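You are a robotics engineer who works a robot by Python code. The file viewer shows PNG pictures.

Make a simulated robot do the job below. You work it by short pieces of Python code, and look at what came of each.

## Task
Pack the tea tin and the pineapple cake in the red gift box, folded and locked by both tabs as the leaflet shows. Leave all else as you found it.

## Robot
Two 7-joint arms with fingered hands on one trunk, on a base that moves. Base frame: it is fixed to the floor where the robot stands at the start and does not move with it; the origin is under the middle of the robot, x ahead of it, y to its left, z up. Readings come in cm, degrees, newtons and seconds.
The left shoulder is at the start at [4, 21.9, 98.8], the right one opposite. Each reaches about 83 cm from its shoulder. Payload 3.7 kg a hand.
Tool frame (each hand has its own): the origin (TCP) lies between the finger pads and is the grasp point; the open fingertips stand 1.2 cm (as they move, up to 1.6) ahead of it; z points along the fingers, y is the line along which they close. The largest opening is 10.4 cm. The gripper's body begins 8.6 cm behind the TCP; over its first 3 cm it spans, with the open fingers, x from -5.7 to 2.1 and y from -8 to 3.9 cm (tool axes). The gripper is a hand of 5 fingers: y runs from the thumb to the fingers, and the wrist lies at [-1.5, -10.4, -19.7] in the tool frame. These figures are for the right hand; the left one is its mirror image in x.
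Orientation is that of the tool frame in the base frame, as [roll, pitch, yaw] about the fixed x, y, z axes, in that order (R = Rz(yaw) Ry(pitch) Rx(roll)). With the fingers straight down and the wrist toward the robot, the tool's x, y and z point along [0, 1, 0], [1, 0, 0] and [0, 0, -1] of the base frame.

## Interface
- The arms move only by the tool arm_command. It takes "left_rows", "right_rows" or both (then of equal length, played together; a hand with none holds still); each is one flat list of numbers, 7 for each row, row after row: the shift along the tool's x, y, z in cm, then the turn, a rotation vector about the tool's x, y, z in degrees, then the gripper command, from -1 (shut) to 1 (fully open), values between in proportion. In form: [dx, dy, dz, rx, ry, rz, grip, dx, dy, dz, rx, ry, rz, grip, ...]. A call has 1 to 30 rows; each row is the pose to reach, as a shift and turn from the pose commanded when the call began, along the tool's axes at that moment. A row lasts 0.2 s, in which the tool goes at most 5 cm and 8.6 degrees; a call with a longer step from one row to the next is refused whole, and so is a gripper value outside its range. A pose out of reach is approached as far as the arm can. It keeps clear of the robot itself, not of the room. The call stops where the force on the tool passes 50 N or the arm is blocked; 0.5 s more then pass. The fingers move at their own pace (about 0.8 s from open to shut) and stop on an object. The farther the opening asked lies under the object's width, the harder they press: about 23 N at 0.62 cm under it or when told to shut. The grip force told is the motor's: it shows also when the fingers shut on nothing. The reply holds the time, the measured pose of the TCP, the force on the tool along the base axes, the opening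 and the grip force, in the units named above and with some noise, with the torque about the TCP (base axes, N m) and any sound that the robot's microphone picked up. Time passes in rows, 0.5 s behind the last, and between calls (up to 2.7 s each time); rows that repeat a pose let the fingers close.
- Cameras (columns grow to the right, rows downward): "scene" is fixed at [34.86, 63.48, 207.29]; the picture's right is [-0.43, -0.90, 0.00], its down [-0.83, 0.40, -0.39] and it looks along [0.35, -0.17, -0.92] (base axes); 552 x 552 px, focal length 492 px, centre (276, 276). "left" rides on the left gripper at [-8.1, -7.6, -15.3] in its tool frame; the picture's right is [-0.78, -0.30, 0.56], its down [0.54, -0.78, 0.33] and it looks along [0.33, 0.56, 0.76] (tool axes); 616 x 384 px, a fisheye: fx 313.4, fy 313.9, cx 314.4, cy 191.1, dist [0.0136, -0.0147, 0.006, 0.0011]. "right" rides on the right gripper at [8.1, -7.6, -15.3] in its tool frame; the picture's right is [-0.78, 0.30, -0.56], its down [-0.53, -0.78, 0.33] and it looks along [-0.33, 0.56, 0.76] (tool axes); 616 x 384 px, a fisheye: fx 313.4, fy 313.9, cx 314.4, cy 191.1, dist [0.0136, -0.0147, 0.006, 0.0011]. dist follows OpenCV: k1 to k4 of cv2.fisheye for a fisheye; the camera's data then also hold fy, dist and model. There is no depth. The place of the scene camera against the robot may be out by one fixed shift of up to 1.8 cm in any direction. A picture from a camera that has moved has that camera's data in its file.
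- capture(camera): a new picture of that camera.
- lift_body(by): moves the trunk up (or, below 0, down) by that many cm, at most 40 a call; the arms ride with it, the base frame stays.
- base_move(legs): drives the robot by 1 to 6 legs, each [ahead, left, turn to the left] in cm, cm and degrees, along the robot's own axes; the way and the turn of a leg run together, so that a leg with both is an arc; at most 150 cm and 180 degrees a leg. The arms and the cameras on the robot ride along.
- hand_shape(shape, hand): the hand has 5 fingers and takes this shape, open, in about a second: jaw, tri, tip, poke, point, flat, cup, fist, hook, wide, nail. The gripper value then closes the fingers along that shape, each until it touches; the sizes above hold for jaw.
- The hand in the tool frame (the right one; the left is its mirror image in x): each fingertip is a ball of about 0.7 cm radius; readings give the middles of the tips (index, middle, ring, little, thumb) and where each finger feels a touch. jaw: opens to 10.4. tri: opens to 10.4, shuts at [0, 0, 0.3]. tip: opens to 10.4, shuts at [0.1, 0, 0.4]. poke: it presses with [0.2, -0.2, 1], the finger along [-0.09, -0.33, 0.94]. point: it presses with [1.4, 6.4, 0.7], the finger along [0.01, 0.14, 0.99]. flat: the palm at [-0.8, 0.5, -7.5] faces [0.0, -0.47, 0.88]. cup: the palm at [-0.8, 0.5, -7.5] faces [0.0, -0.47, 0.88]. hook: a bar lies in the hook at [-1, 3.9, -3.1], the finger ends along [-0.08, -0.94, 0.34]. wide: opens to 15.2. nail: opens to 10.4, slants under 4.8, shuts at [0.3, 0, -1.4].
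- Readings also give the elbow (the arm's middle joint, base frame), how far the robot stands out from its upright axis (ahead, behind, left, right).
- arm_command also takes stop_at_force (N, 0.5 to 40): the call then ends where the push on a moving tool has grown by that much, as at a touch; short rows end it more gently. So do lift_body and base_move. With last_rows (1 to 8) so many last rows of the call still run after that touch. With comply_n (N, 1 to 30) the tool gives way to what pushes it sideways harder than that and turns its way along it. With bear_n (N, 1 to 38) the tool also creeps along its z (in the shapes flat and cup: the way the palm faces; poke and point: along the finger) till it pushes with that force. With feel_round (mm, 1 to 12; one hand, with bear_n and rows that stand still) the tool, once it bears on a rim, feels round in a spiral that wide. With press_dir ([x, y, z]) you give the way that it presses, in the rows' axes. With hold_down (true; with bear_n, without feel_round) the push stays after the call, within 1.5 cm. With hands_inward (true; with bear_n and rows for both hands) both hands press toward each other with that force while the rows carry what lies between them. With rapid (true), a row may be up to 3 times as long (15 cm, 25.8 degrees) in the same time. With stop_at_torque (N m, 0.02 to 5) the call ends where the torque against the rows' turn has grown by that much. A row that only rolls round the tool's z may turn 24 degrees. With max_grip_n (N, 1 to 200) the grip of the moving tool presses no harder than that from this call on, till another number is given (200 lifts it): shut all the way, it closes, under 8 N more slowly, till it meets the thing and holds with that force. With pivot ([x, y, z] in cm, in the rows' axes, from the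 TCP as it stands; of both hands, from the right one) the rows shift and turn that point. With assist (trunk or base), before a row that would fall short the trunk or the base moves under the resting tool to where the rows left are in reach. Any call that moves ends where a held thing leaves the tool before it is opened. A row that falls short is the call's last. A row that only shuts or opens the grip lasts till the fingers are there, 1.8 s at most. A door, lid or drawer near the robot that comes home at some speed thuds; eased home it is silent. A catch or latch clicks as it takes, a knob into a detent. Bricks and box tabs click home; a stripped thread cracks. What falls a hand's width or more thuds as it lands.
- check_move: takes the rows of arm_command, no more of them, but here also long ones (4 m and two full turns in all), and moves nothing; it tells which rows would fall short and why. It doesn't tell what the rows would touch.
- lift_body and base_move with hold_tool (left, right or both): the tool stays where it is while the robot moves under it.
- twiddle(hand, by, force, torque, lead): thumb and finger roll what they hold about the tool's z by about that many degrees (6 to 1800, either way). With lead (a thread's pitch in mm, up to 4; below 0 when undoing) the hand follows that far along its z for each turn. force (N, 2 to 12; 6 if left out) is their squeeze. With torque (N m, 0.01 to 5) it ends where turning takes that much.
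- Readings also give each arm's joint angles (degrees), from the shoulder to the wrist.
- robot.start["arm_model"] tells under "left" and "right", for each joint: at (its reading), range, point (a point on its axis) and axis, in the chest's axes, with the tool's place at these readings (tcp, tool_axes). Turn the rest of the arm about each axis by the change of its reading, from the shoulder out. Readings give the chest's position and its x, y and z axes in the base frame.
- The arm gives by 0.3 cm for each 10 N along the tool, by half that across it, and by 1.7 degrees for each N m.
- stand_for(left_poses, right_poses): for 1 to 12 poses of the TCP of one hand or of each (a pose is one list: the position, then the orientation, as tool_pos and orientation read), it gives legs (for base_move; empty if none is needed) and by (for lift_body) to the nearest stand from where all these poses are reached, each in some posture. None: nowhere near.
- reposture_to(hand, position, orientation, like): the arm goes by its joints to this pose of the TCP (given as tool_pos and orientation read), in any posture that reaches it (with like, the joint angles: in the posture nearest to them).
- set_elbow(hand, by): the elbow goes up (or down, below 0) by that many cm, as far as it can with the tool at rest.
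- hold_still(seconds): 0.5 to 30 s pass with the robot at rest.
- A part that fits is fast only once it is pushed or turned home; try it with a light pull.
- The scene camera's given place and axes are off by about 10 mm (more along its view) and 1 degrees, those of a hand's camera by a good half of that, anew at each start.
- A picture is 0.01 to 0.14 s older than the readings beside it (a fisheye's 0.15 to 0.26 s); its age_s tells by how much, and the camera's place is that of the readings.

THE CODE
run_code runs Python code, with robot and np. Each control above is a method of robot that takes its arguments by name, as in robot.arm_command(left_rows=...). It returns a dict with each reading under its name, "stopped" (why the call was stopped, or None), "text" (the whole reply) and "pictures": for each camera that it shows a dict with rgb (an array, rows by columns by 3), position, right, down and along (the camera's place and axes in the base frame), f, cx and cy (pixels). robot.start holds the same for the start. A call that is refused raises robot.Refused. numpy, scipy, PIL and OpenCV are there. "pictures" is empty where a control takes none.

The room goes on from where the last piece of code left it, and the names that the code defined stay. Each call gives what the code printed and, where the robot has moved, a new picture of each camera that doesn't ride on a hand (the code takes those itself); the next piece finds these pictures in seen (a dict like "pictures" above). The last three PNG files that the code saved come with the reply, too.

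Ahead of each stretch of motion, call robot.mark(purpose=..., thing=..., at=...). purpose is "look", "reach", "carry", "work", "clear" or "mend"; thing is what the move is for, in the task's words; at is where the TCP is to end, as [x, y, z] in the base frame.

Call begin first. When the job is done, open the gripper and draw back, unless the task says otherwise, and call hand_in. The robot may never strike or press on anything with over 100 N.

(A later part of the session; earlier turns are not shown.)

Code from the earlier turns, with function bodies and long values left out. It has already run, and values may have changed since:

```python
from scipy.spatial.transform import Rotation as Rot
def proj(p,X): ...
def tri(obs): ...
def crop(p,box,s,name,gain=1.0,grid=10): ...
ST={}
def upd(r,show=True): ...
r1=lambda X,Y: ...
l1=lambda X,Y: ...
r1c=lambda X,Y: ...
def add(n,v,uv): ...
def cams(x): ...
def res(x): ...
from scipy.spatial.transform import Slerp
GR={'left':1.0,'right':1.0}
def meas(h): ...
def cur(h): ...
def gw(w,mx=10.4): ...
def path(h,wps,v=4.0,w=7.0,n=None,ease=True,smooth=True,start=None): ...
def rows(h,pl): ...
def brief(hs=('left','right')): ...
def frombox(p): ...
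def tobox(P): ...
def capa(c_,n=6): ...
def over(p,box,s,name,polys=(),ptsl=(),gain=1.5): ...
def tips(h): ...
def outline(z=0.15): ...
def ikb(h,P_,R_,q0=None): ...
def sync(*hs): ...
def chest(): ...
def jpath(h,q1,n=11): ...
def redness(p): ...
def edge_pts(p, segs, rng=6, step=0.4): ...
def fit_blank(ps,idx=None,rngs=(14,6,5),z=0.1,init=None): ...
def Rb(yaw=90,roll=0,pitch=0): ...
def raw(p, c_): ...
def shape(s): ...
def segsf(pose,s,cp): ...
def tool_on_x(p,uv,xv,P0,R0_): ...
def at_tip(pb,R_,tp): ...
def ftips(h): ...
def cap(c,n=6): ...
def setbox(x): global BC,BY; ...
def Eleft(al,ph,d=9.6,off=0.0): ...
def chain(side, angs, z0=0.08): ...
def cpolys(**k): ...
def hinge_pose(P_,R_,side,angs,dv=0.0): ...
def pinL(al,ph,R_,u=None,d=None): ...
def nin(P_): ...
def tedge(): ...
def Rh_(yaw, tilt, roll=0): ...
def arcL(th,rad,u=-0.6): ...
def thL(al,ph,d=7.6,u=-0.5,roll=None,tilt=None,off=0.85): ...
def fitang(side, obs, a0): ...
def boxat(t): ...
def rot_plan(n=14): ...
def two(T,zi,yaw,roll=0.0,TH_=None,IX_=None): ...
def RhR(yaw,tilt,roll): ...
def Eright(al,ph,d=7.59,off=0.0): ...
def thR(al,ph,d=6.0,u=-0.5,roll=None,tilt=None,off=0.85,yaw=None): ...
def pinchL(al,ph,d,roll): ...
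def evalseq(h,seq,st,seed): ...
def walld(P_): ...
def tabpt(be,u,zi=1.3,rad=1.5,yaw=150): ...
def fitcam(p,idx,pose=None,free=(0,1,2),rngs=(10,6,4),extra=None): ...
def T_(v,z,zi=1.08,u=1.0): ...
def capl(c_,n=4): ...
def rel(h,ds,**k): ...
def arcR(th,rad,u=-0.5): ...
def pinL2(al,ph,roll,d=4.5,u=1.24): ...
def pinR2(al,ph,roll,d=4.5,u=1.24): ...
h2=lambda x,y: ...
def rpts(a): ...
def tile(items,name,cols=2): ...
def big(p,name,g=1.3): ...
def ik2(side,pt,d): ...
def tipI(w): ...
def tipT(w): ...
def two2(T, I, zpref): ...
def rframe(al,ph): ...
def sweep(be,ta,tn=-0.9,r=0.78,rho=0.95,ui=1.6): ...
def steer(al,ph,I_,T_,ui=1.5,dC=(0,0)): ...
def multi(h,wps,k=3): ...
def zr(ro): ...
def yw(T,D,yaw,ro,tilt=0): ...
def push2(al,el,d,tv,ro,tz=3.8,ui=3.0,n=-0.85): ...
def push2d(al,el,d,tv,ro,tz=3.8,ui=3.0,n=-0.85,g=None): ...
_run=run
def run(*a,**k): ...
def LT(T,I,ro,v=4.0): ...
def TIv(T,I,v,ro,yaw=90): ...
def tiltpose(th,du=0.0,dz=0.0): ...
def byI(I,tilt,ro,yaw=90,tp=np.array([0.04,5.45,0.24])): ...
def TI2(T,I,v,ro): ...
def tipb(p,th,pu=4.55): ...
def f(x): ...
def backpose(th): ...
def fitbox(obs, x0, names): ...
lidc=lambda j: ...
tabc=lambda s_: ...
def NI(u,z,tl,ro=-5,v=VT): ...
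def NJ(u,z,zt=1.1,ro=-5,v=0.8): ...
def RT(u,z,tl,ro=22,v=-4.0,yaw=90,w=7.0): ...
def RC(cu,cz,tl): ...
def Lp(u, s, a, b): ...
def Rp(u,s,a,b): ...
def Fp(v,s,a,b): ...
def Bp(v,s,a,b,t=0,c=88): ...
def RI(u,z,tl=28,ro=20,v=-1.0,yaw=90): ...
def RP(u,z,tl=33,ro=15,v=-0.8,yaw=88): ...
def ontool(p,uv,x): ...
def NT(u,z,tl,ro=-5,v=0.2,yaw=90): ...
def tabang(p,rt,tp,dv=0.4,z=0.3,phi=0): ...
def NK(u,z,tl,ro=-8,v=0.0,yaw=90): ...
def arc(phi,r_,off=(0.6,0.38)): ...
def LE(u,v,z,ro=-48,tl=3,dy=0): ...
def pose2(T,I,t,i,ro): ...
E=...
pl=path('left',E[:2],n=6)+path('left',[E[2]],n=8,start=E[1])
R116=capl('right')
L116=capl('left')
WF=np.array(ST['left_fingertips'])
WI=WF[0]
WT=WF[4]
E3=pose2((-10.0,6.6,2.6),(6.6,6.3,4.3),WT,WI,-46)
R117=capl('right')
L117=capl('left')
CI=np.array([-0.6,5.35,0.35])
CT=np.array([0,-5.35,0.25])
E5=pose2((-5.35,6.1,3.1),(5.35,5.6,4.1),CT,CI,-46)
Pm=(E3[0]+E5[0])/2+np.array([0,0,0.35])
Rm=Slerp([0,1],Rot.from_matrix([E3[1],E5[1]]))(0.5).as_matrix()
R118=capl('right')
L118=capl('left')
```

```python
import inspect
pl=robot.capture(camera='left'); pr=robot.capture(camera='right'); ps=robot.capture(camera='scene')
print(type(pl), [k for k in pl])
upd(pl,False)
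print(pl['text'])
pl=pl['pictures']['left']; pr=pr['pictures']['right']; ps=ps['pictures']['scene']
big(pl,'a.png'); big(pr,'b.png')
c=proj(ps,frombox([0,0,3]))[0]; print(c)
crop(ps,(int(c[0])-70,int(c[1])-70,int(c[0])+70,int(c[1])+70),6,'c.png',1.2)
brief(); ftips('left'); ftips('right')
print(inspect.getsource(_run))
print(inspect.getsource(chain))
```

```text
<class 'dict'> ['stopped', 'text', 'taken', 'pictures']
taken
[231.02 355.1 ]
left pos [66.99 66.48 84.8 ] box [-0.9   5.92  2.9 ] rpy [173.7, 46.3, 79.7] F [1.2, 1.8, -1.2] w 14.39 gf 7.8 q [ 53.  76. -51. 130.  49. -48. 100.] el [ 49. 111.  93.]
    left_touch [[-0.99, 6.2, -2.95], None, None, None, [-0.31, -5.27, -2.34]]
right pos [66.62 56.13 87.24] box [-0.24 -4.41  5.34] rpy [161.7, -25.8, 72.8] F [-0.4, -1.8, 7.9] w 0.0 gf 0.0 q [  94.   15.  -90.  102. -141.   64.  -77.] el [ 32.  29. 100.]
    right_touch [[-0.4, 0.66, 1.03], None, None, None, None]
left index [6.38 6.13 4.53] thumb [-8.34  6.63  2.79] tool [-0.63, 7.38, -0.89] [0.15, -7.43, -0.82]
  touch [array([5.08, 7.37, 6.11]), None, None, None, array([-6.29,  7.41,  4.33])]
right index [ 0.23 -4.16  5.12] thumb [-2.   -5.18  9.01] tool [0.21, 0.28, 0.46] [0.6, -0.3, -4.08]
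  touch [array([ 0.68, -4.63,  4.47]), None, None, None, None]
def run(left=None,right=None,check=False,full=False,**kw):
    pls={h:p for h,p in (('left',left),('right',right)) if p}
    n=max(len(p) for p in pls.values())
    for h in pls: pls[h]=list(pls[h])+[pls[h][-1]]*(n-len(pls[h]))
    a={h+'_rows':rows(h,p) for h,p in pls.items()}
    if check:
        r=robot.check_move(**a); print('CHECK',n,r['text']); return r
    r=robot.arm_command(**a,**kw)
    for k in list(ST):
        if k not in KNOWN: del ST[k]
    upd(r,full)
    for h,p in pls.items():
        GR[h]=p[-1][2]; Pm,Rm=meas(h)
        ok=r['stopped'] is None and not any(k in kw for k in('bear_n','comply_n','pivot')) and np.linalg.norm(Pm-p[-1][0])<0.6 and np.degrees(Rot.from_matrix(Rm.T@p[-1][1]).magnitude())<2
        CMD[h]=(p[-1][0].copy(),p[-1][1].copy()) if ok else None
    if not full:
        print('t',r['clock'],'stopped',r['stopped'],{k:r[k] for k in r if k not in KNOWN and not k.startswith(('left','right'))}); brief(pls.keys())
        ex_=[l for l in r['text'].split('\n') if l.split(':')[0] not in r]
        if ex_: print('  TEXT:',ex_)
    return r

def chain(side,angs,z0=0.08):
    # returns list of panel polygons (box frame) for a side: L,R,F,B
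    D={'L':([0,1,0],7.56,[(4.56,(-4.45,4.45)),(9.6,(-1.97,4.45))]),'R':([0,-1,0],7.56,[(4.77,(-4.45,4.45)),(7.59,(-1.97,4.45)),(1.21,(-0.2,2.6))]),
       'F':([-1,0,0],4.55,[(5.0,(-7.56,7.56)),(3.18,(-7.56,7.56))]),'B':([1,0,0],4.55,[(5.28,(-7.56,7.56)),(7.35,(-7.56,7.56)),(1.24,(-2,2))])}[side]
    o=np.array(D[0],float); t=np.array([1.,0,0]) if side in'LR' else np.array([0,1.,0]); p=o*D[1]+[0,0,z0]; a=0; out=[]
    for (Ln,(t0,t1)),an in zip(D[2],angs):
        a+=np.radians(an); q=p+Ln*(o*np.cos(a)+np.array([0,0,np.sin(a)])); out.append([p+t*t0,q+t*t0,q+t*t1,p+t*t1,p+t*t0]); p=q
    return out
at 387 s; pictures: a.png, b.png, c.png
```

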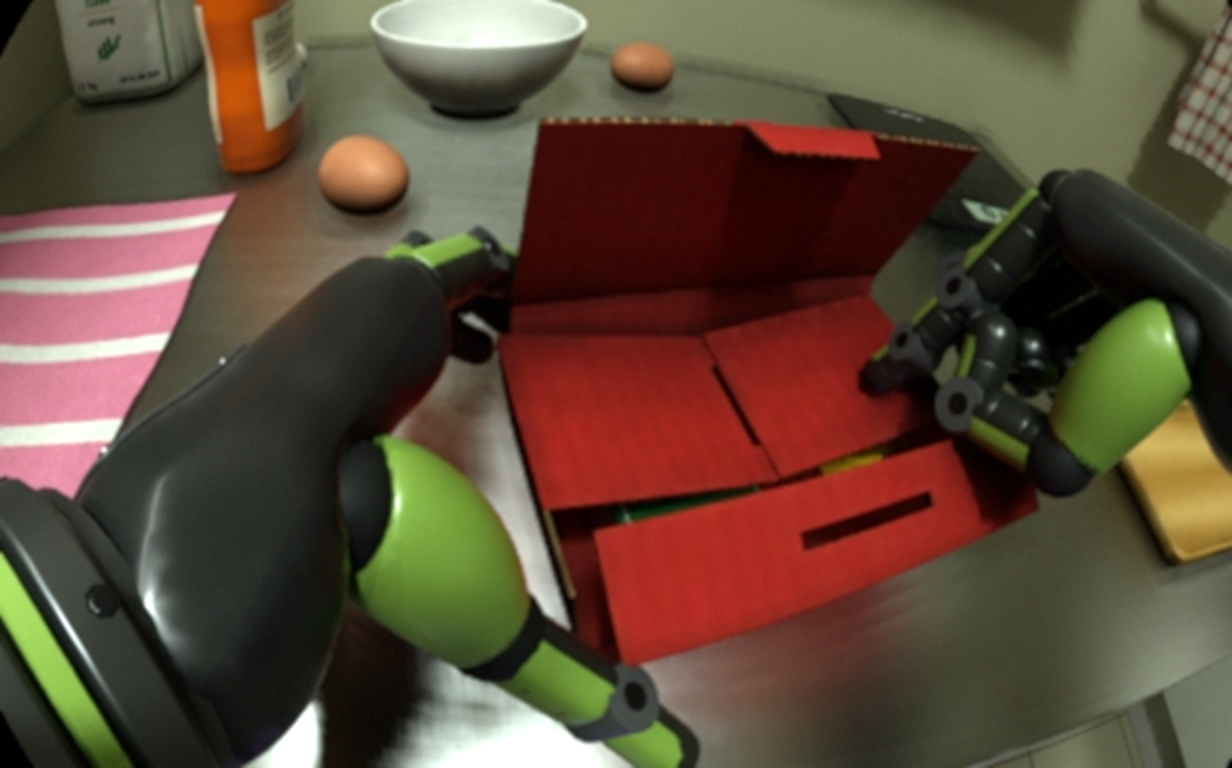

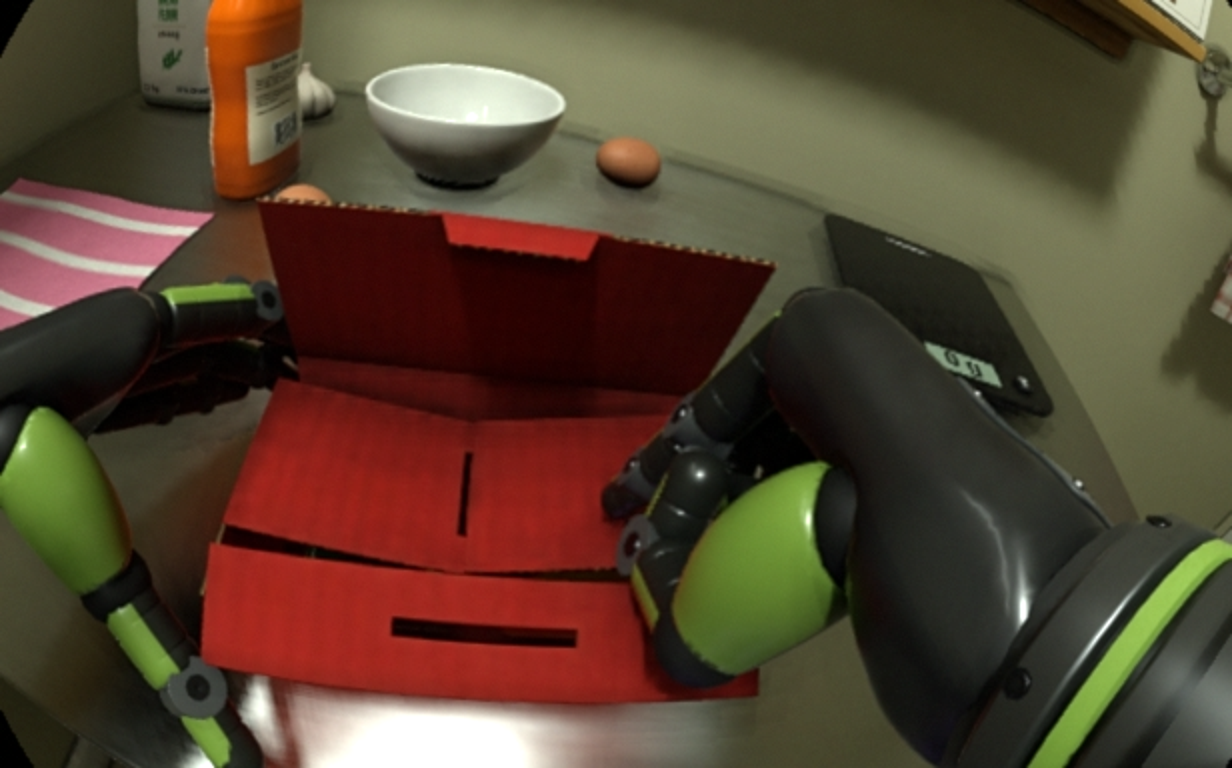

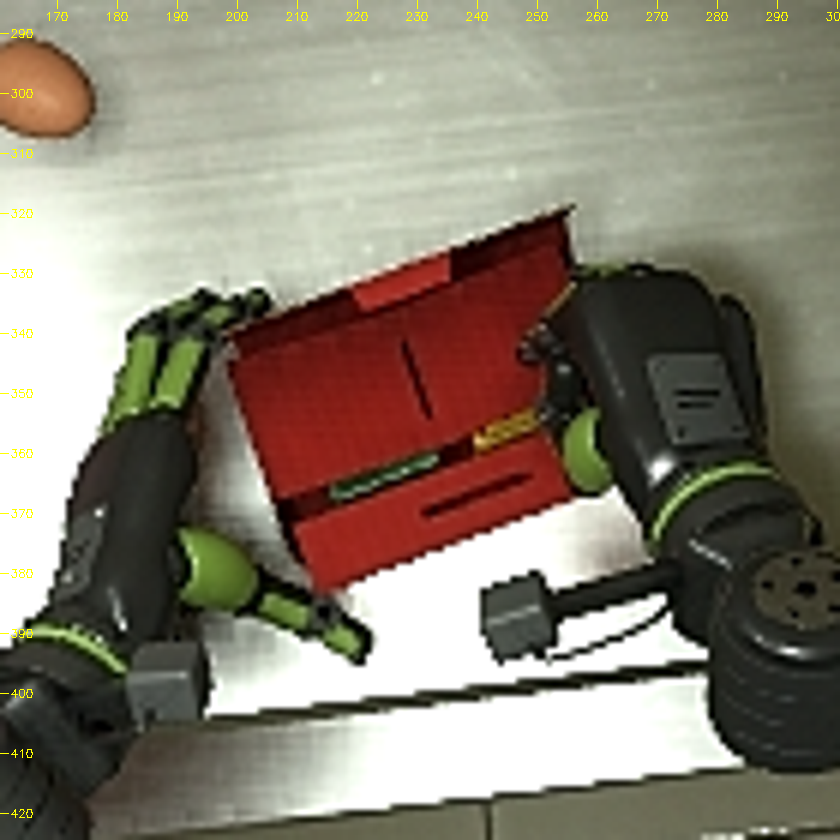

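```python
obs=[(pl,lambda d:Fp(7.56,0,d['a'],d['b']),h2(622,664)),(pl,lambda d:Fp(-7.56,0,d['a'],d['b']),h2(1038,508)),(pl,lambda d:Fp(7.56,3.18,d['a'],d['b']),h2(594,531)),
(pr,lambda d:Fp(7.56,0,d['a'],d['b']),h2(200,660)),(pr,lambda d:Fp(-7.56,0,d['a'],d['b']),h2(758,697)),(pr,lambda d:Fp(7.56,3.18,d['a'],d['b']),h2(210,543)),
(pl,lambda d:Bp(7.56,7.35,d['c'],d['e']),h2(540,122)),(pl,lambda d:Bp(-7.56,7.35,d['c'],d['e']),h2(978,150)),(pl,lambda d:Bp(7.56,0,d['c'],d['e']),h2(512,303)),(pl,lambda d:Bp(-7.56,0,d['c'],d['e']),h2(874,275)),
(pr,lambda d:Bp(7.56,7.35,d['c'],d['e']),h2(259,202)),(pr,lambda d:Bp(-7.56,7.35,d['c'],d['e']),h2(774,266)),(pr,lambda d:Bp(7.56,0,d['c'],d['e']),h2(299,358))]
x=fitbox(obs,[66,83,84,19],['a','b','c','e'])
over(pl,(150,40,560,384),3,'a.png',cpolys(F=x[3:5],B=[x[5],x[6],88]),list(tips('left')))
over(pr,(0,80,410,384),3,'b.png',cpolys(F=x[3:5],B=[x[5],x[6],88]),list(tips('left')))
print(WI,WT,WF,CI,CT,E3,E5,sep='\n')
print(ST['left_fingertips'],ST['left_ft_torque'] if 'left_ft_torque' in ST else [k for k in ST])
```

```text
box [69.09 60.44 -5.12] {'a': np.float64(49.2), 'b': np.float64(112.2), 'c': np.float64(99.6), 'e': np.float64(6.3)} res [  4.5  -0.8  -6.9   3.8   2.6   4.2  -3.2  -3.4  -7.   -3.8   0.3  -1.3   9.9   6.1   3.1   5.1   7.1   1.3   3.6   0.7  -7.7 -10.8  -0.7 -10.   -5.5 -10.2]
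[-0.63  8.26 -1.48]
[-0.06 -8.41 -1.46]
[[-0.63  8.26 -1.48]
 [ 1.14  8.28 -1.34]
 [ 2.69  8.36 -1.69]
 [ 4.64  7.78 -3.78]
 [-0.06 -8.41 -1.46]]
[-0.6   5.35  0.35]
[ 0.   -5.35  0.25]
(array([66.34, 66.25, 84.09]), array([[ 0.12,  0.99, -0.02],
       [ 0.68, -0.09, -0.72],
       [-0.72,  0.08, -0.69]]))
(array([67.92, 66.74, 85.49]), array([[ 0.11,  0.99, -0.03],
       [ 0.68, -0.1 , -0.72],
       [-0.72,  0.06, -0.69]]))
[[-0.63, 7.38, -0.89], [0.99, 7.52, -0.92], [2.69, 7.39, -0.95], [4.32, 6.96, -2.83], [0.15, -7.43, -0.82]] [-0.02, 0.0, 0.0]
at 387 s; pictures: a.png, b.png
```

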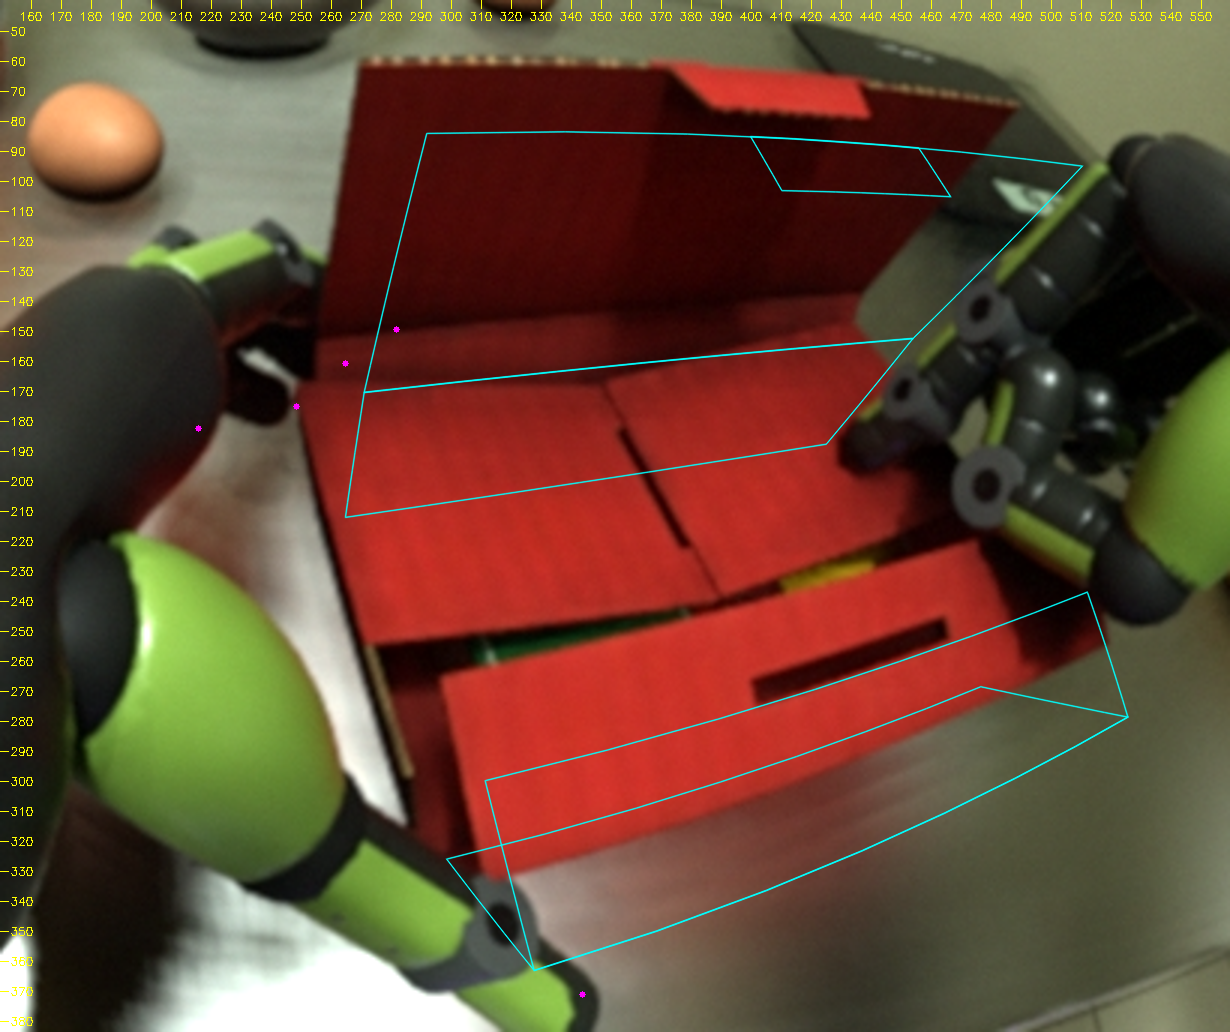

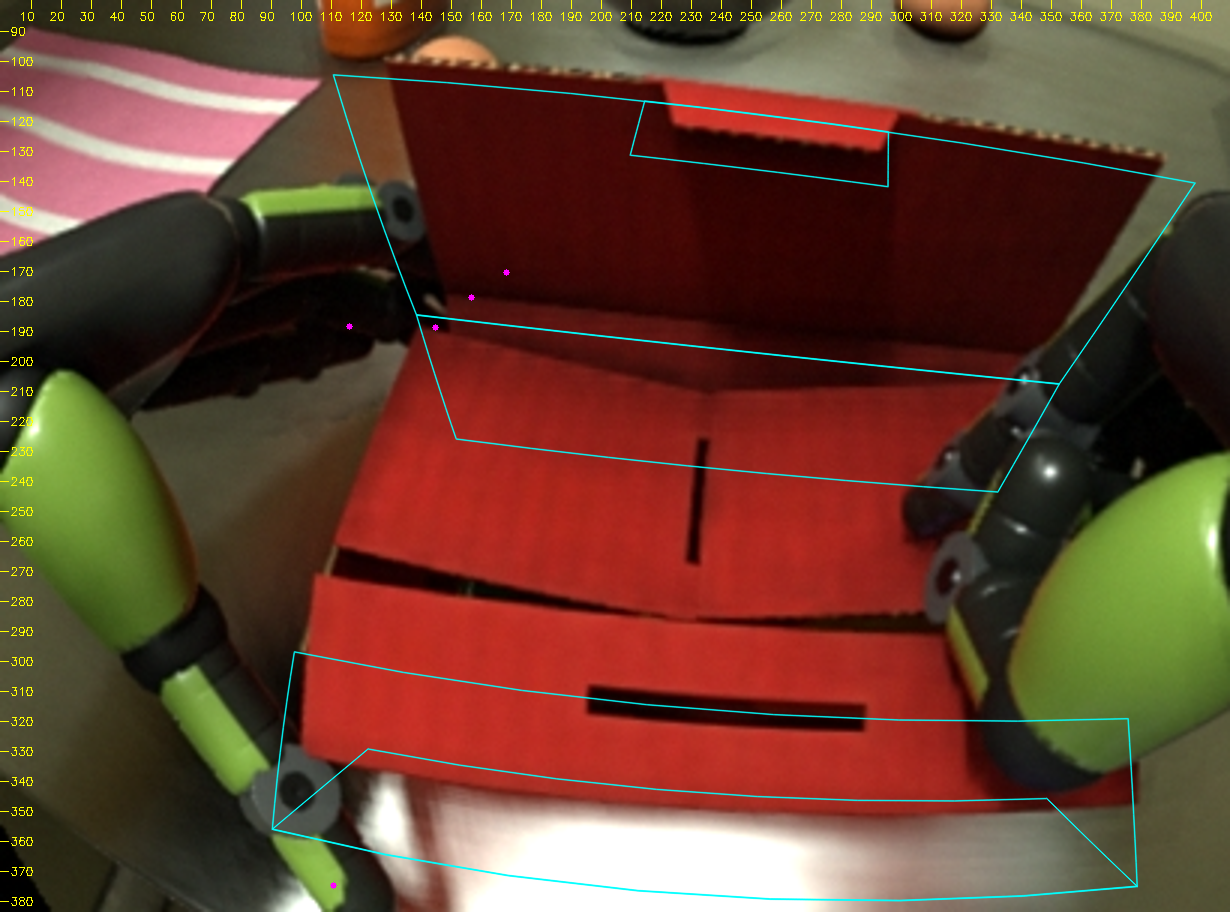

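```python
P={'ridgeL':((622,664),(200,660)),'ridgeR':((1038,508),(758,697)),'lipL':((594,531),(210,543)),'lidL':((540,122),(259,202)),'lidR':((978,150),(774,266)),'hingeL':((512,303),(299,358)),
'slotA':((803,533),(391,617)),'slotB':((930,493),(577,631)),'flapBL':((498,338),(280,380)),'flapFL':((543,508),(225,525)),'seamB':((705,337),(470,422)),'seamF':((781,477),(461,570)),'tabL':((773,153),(450,245)),'tabR':((880,159),(589,261))}
for k,(a,b) in P.items():
    X,e=tri([(pl,*h2(*a)),(pr,*h2(*b))]); print(k,tobox(X),e)
over(pl,(150,40,560,384),3,'a.png',cpolys(F=[66,83],B=[84,19,88]),list(tips('left')))
over(pr,(0,80,410,384),3,'b.png',cpolys(F=[66,83],B=[84,19,88]),list(tips('left')))
```

```text
ridgeL [-5.96  7.68  3.19] [0.05, 0.05]
ridgeR [-6.23 -7.69  4.39] [0.17, 0.17]
lipL [-2.94  7.7   4.79] [0.15, 0.15]
lidL [ 4.63  7.81 11.59] [0.48, 0.48]
lidR [ 3.97 -7.78 12.  ] [0.47, 0.47]
hingeL [6.72 7.85 3.74] [0.42, 0.42]
slotA [-4.37  2.13  4.76] [0.13, 0.13]
slotB [-4.45 -2.7   4.94] [0.14, 0.14]
flapBL [5.92 8.51 3.03] [0.29, 0.29]
flapFL [-0.94  8.44  2.79] [0.21, 0.21]
seamB [5.01 0.7  2.82] [0.28, 0.28]
seamF [-1.38  0.47  2.58] [0.17, 0.17]
tabL [ 3.21  1.62 11.51] [0.44, 0.44]
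tabR [ 3.02 -2.15 11.68] [0.44, 0.44]
at 387 s; pictures: a.png, b.png
```

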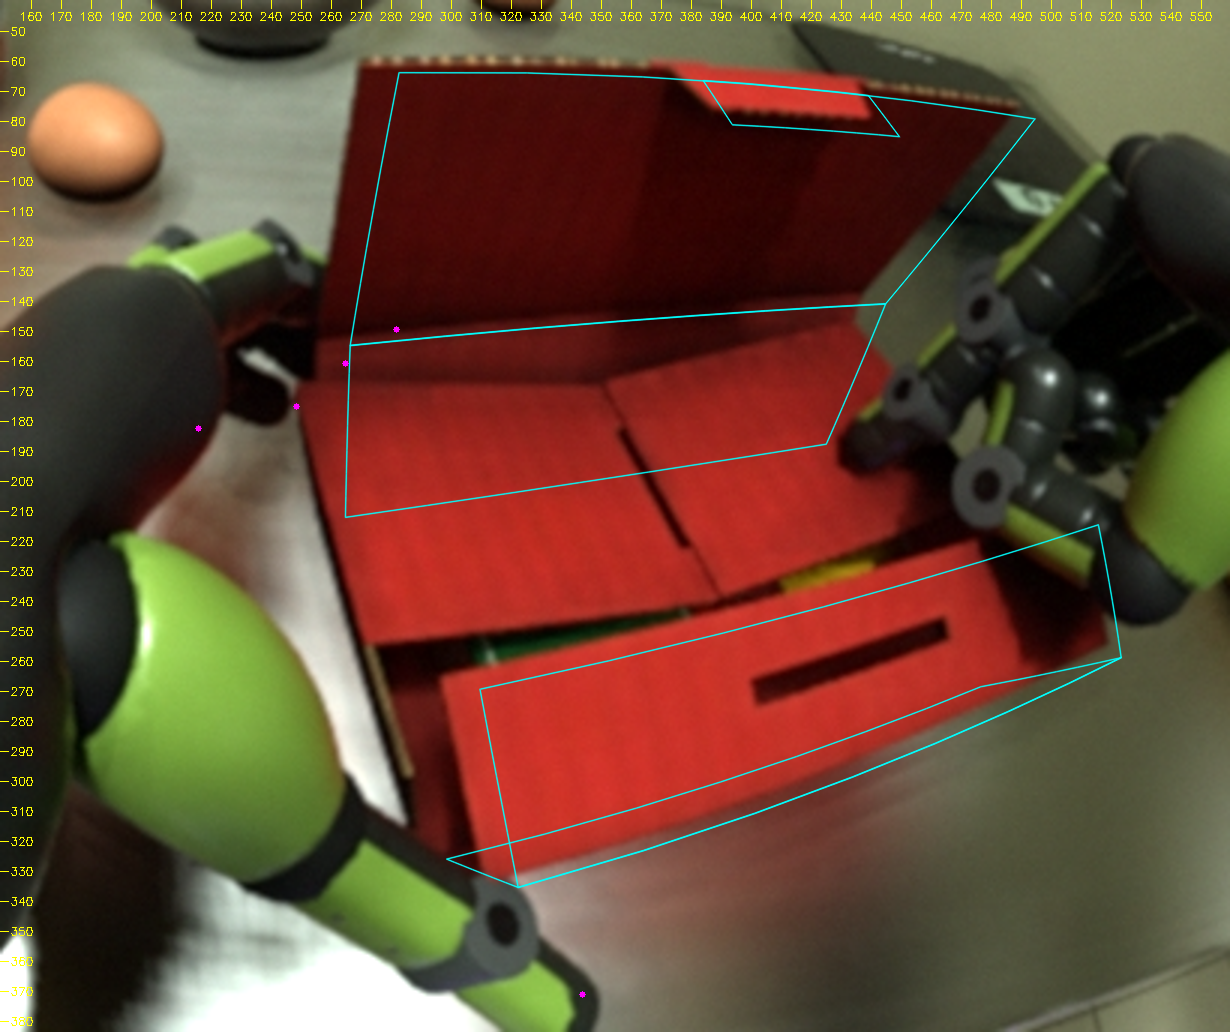

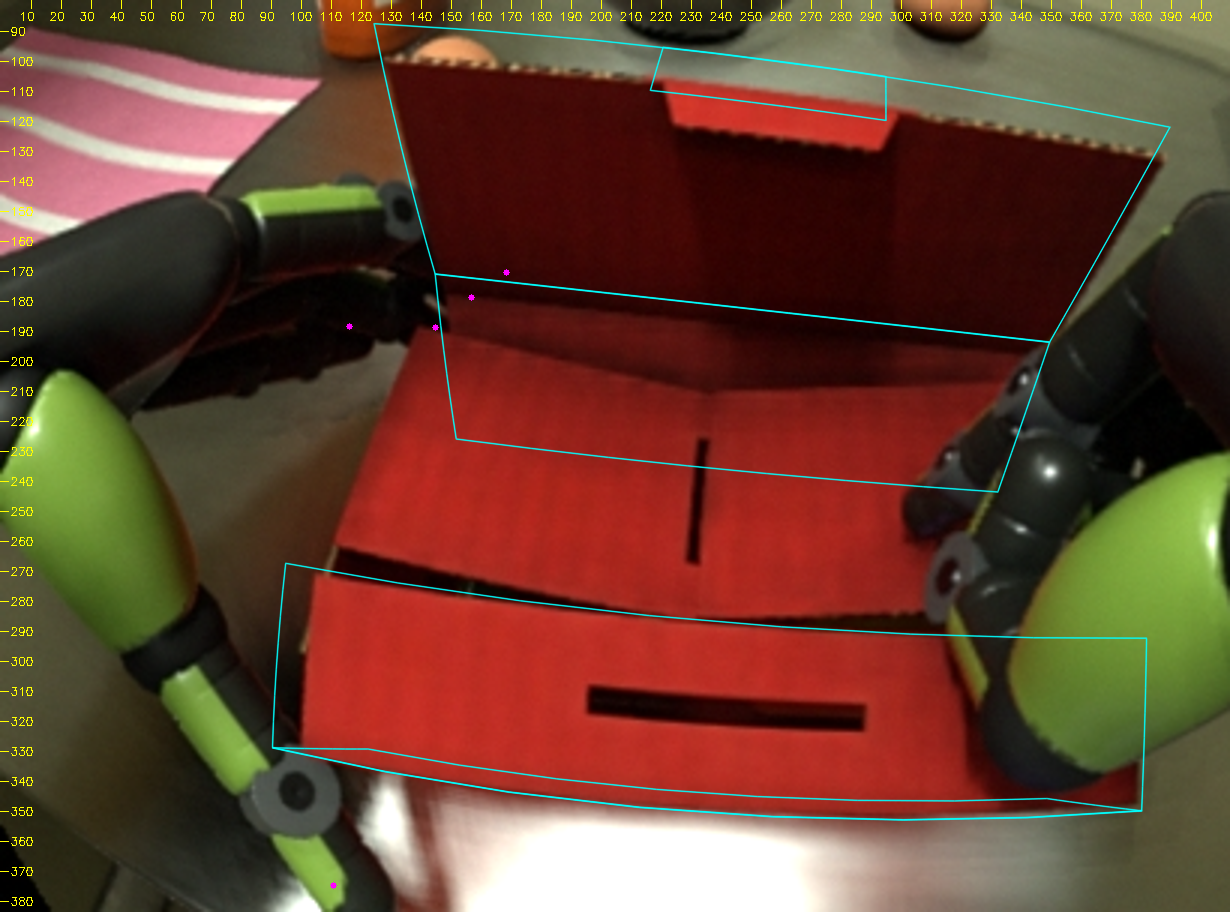

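```python
pl=capl('left'); pr=capl('right')
for k,(a,b) in P.items():
    X,e=tri([(pl,*h2(*a)),(pr,*h2(*b))]); print(k,tobox(X),e)
obs=[(pl if o[0]['position'][1]>62 else pr,o[1],o[2]) for o in obs]
x=fitbox(obs,[66,83,84,19],['a','b','c','e'])
over(pl,(150,40,560,384),3,'a.png',cpolys(F=x[3:5],B=[x[5],x[6],88]),list(tips('left')))
over(pr,(0,80,410,384),3,'b.png',cpolys(F=x[3:5],B=[x[5],x[6],88]),list(tips('left')))
```

```text
ridgeL [-6.62  7.49  4.8 ] [0.04, 0.04]
ridgeR [-6.5  -7.56  4.69] [0.03, 0.03]
lipL [-3.91  7.5   6.26] [0.07, 0.07]
lidL [ 3.14  7.55 12.28] [0.06, 0.06]
lidR [ 3.19 -7.35 12.38] [0.06, 0.06]
hingeL [4.87 7.55 5.22] [0.01, 0.01]
slotA [-4.99  2.35  5.77] [0.07, 0.07]
slotB [-4.91 -2.4   5.6 ] [0.09, 0.09]
flapBL [4.07 8.14 4.65] [0.1, 0.1]
flapFL [-2.14  8.12  4.5 ] [0.03, 0.03]
seamB [3.67 0.94 4.04] [0.12, 0.12]
seamF [-2.19  0.73  3.71] [0.09, 0.09]
tabL [ 2.12  1.81 12.08] [0.07, 0.07]
tabR [ 2.11 -1.83 12.15] [0.07, 0.07]
box [66.65 60.57 -5.06] {'a': np.float64(73.4), 'b': np.float64(80.6), 'c': np.float64(77.6), 'e': np.float64(27.0)} res [ 0.5  0.6  2.3 -1.5 -1.2 -2.3 -1.3  1.6  2.3  0.2 -0.6  0.3 -1.  -2.   0.6 -0.7 -1.4 -1.1  0.9 -1.8 -1.3  0.3  1.9  1.3 -0.7 -0.8]
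at 387 s; pictures: a.png, b.png
```

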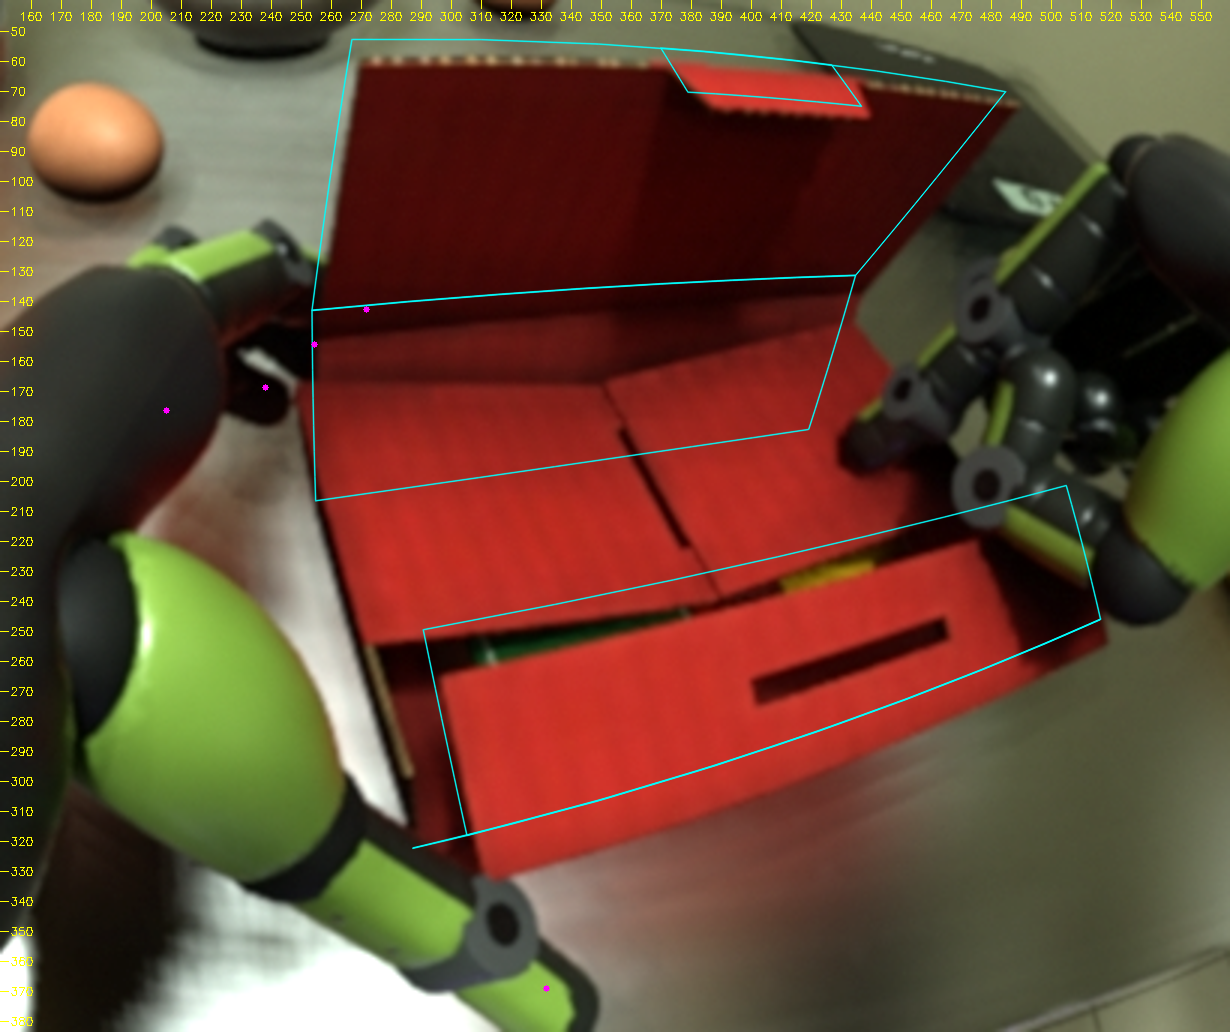

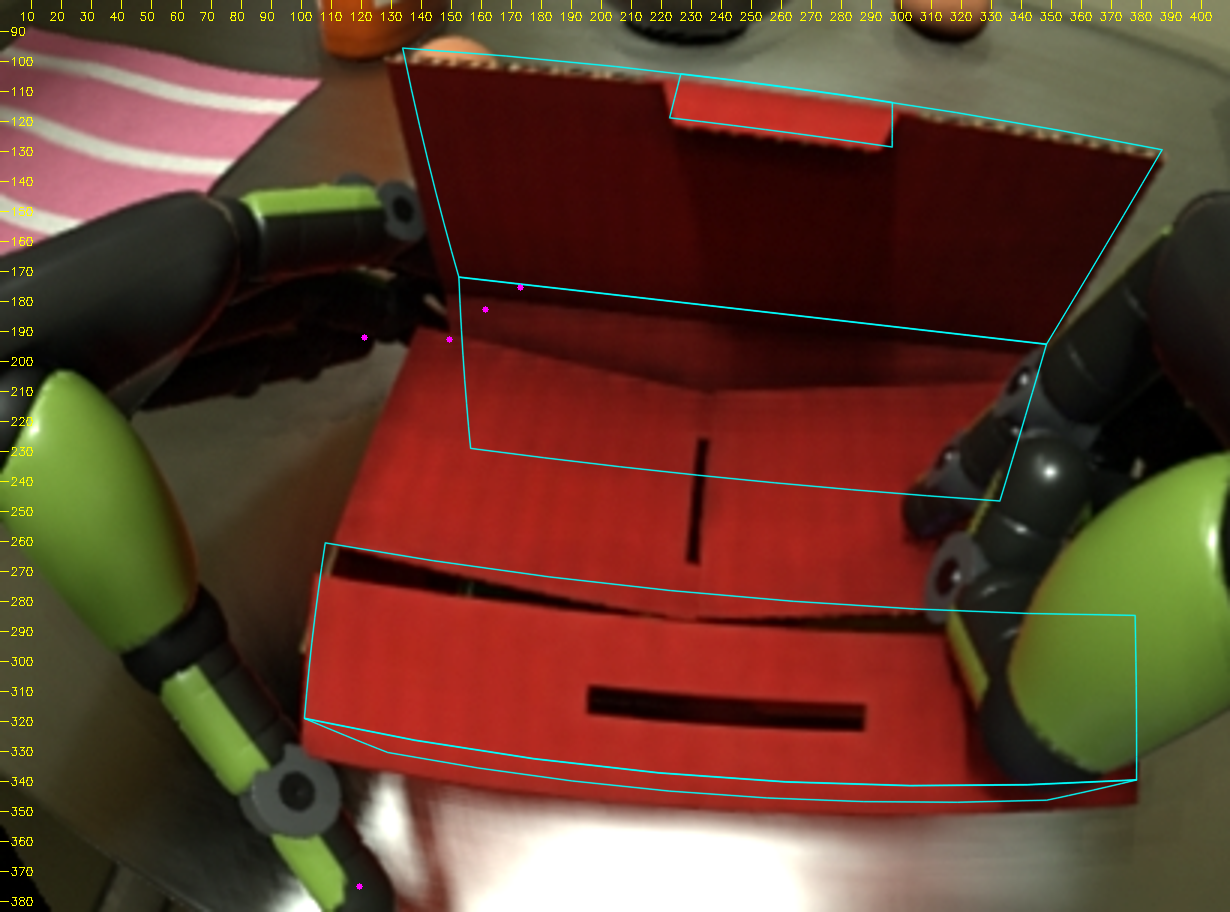

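```python
c=frombox([-0.2,0,0]); setbox([c[0],c[1],-5.4])
E5=pose2((-5.35,6.1,3.2),(5.35,5.6,4.1),CT,CI,-46)
print(tobox(E5[0]), ikb('left',*E5), GR)
robot.mark(purpose='work',thing='front and back walls of the gift box',at=list(map(float,E5[0])))
pth=path('left',[(E5[0],E5[1],gw(9.0,15.2))],n=6,ease=False)
r=run(left=pth+[pth[-1]]*3,max_grip_n=9)
brief(['right']); ftips('left')
pl=capl('left'); pr=capl('right'); big(pl,'a.png'); big(pr,'b.png')
```

```text
[0.   6.27 3.64] (array([ 51.,  75., -47., 128.,  54., -49.,  96.]), np.float64(0.0), 16, array([ 49., 111.,  93.])) {'left': 0.5789473684210527, 'right': -1.0}
t 389.5 stopped None {}
left pos [67.43 66.85 85.17] box [-0.27  6.34  3.27] rpy [175.1, 46.1, 81.2] F [0.2, 1.7, 1.4] w 11.77 gf 8.4 q [ 54.  76. -51. 129.  51. -48.  98.] el [ 49. 111.  94.]
    left_mean force [0.06, 1.62, 0.99]
    left_touch [[-0.66, 5.14, -2.06], None, None, None, [-0.39, -5.23, -2.0]]
right pos [66.63 56.14 87.23] box [-0.06 -4.4   5.33] rpy [161.6, -25.7, 72.8] F [0.0, -1.4, 7.8] w 0.0 gf 0.1 q [  94.   15.  -90.  102. -141.   64.  -77.] el [ 32.  29. 100.]
    right_mean force [0.4, -1.62, 8.15]
    right_touch [[-0.36, 0.74, 1.04], None, None, None, None]
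left index [5.78 5.96 4.04] thumb [-5.95  6.37  2.9 ] tool [-0.57, 6.08, 0.0] [0.06, -5.7, -0.01]
  touch [array([4.75, 7.38, 5.47]), None, None, None, array([-5.59,  7.5 ,  4.62])]
at 390 s; pictures: scene, a.png, b.png
```

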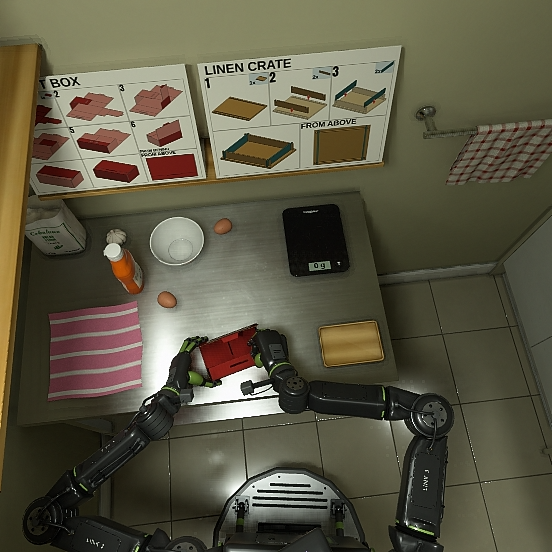

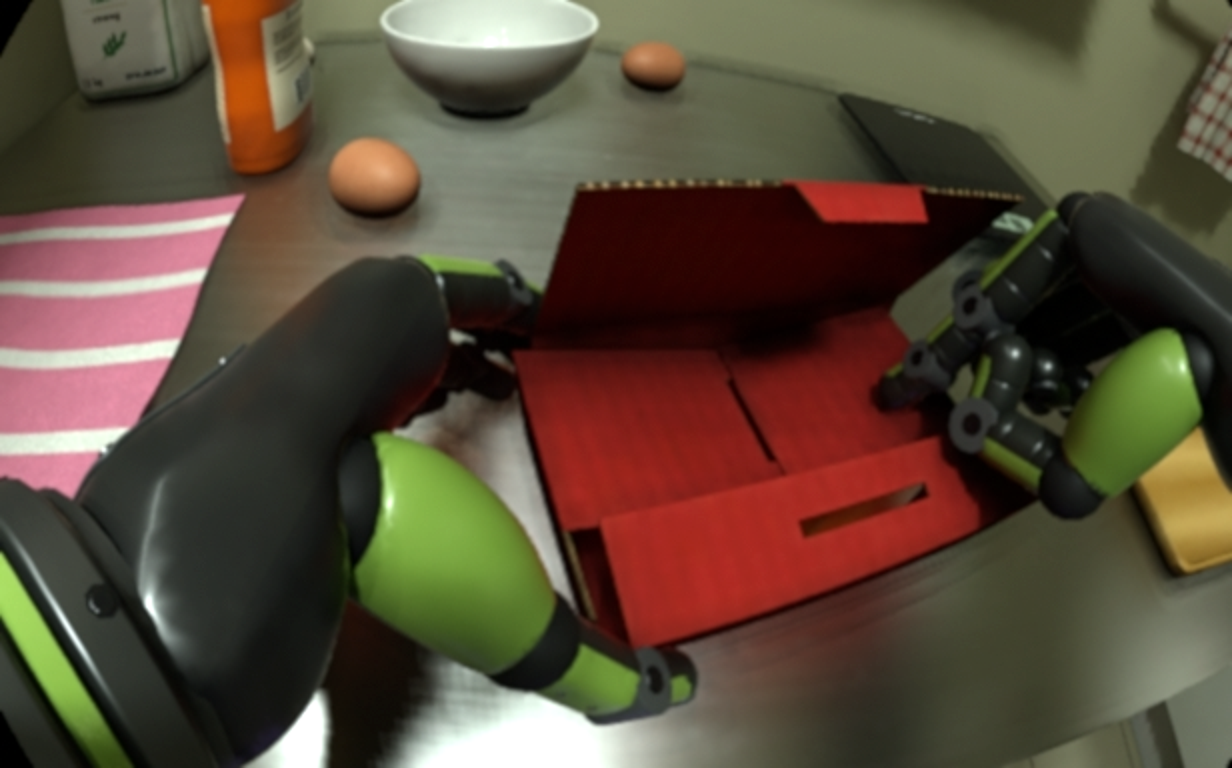

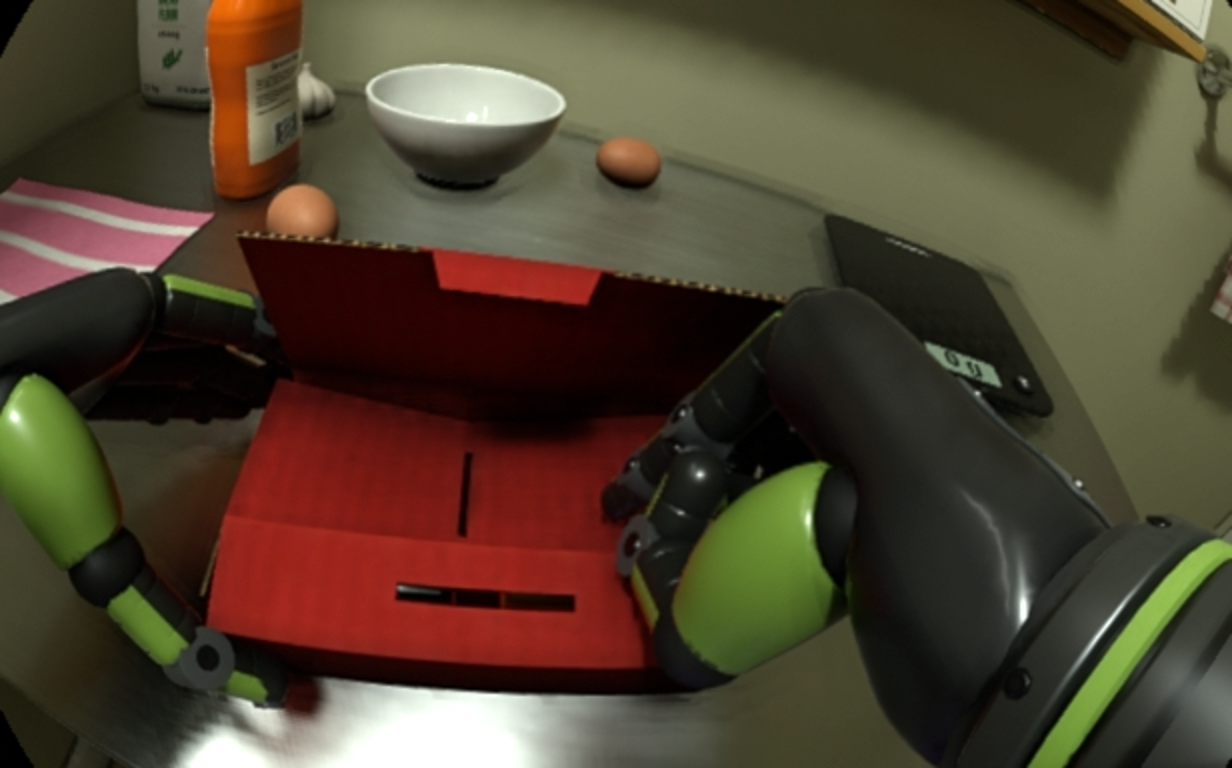

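```python
pl=capl('left'); pr=capl('right')
crop(pl,(240,70,540,370),4,'a.png',1.6); crop(pr,(90,100,410,370),4,'b.png',1.6)
```

```text
at 390 s; pictures: a.png, b.png
```

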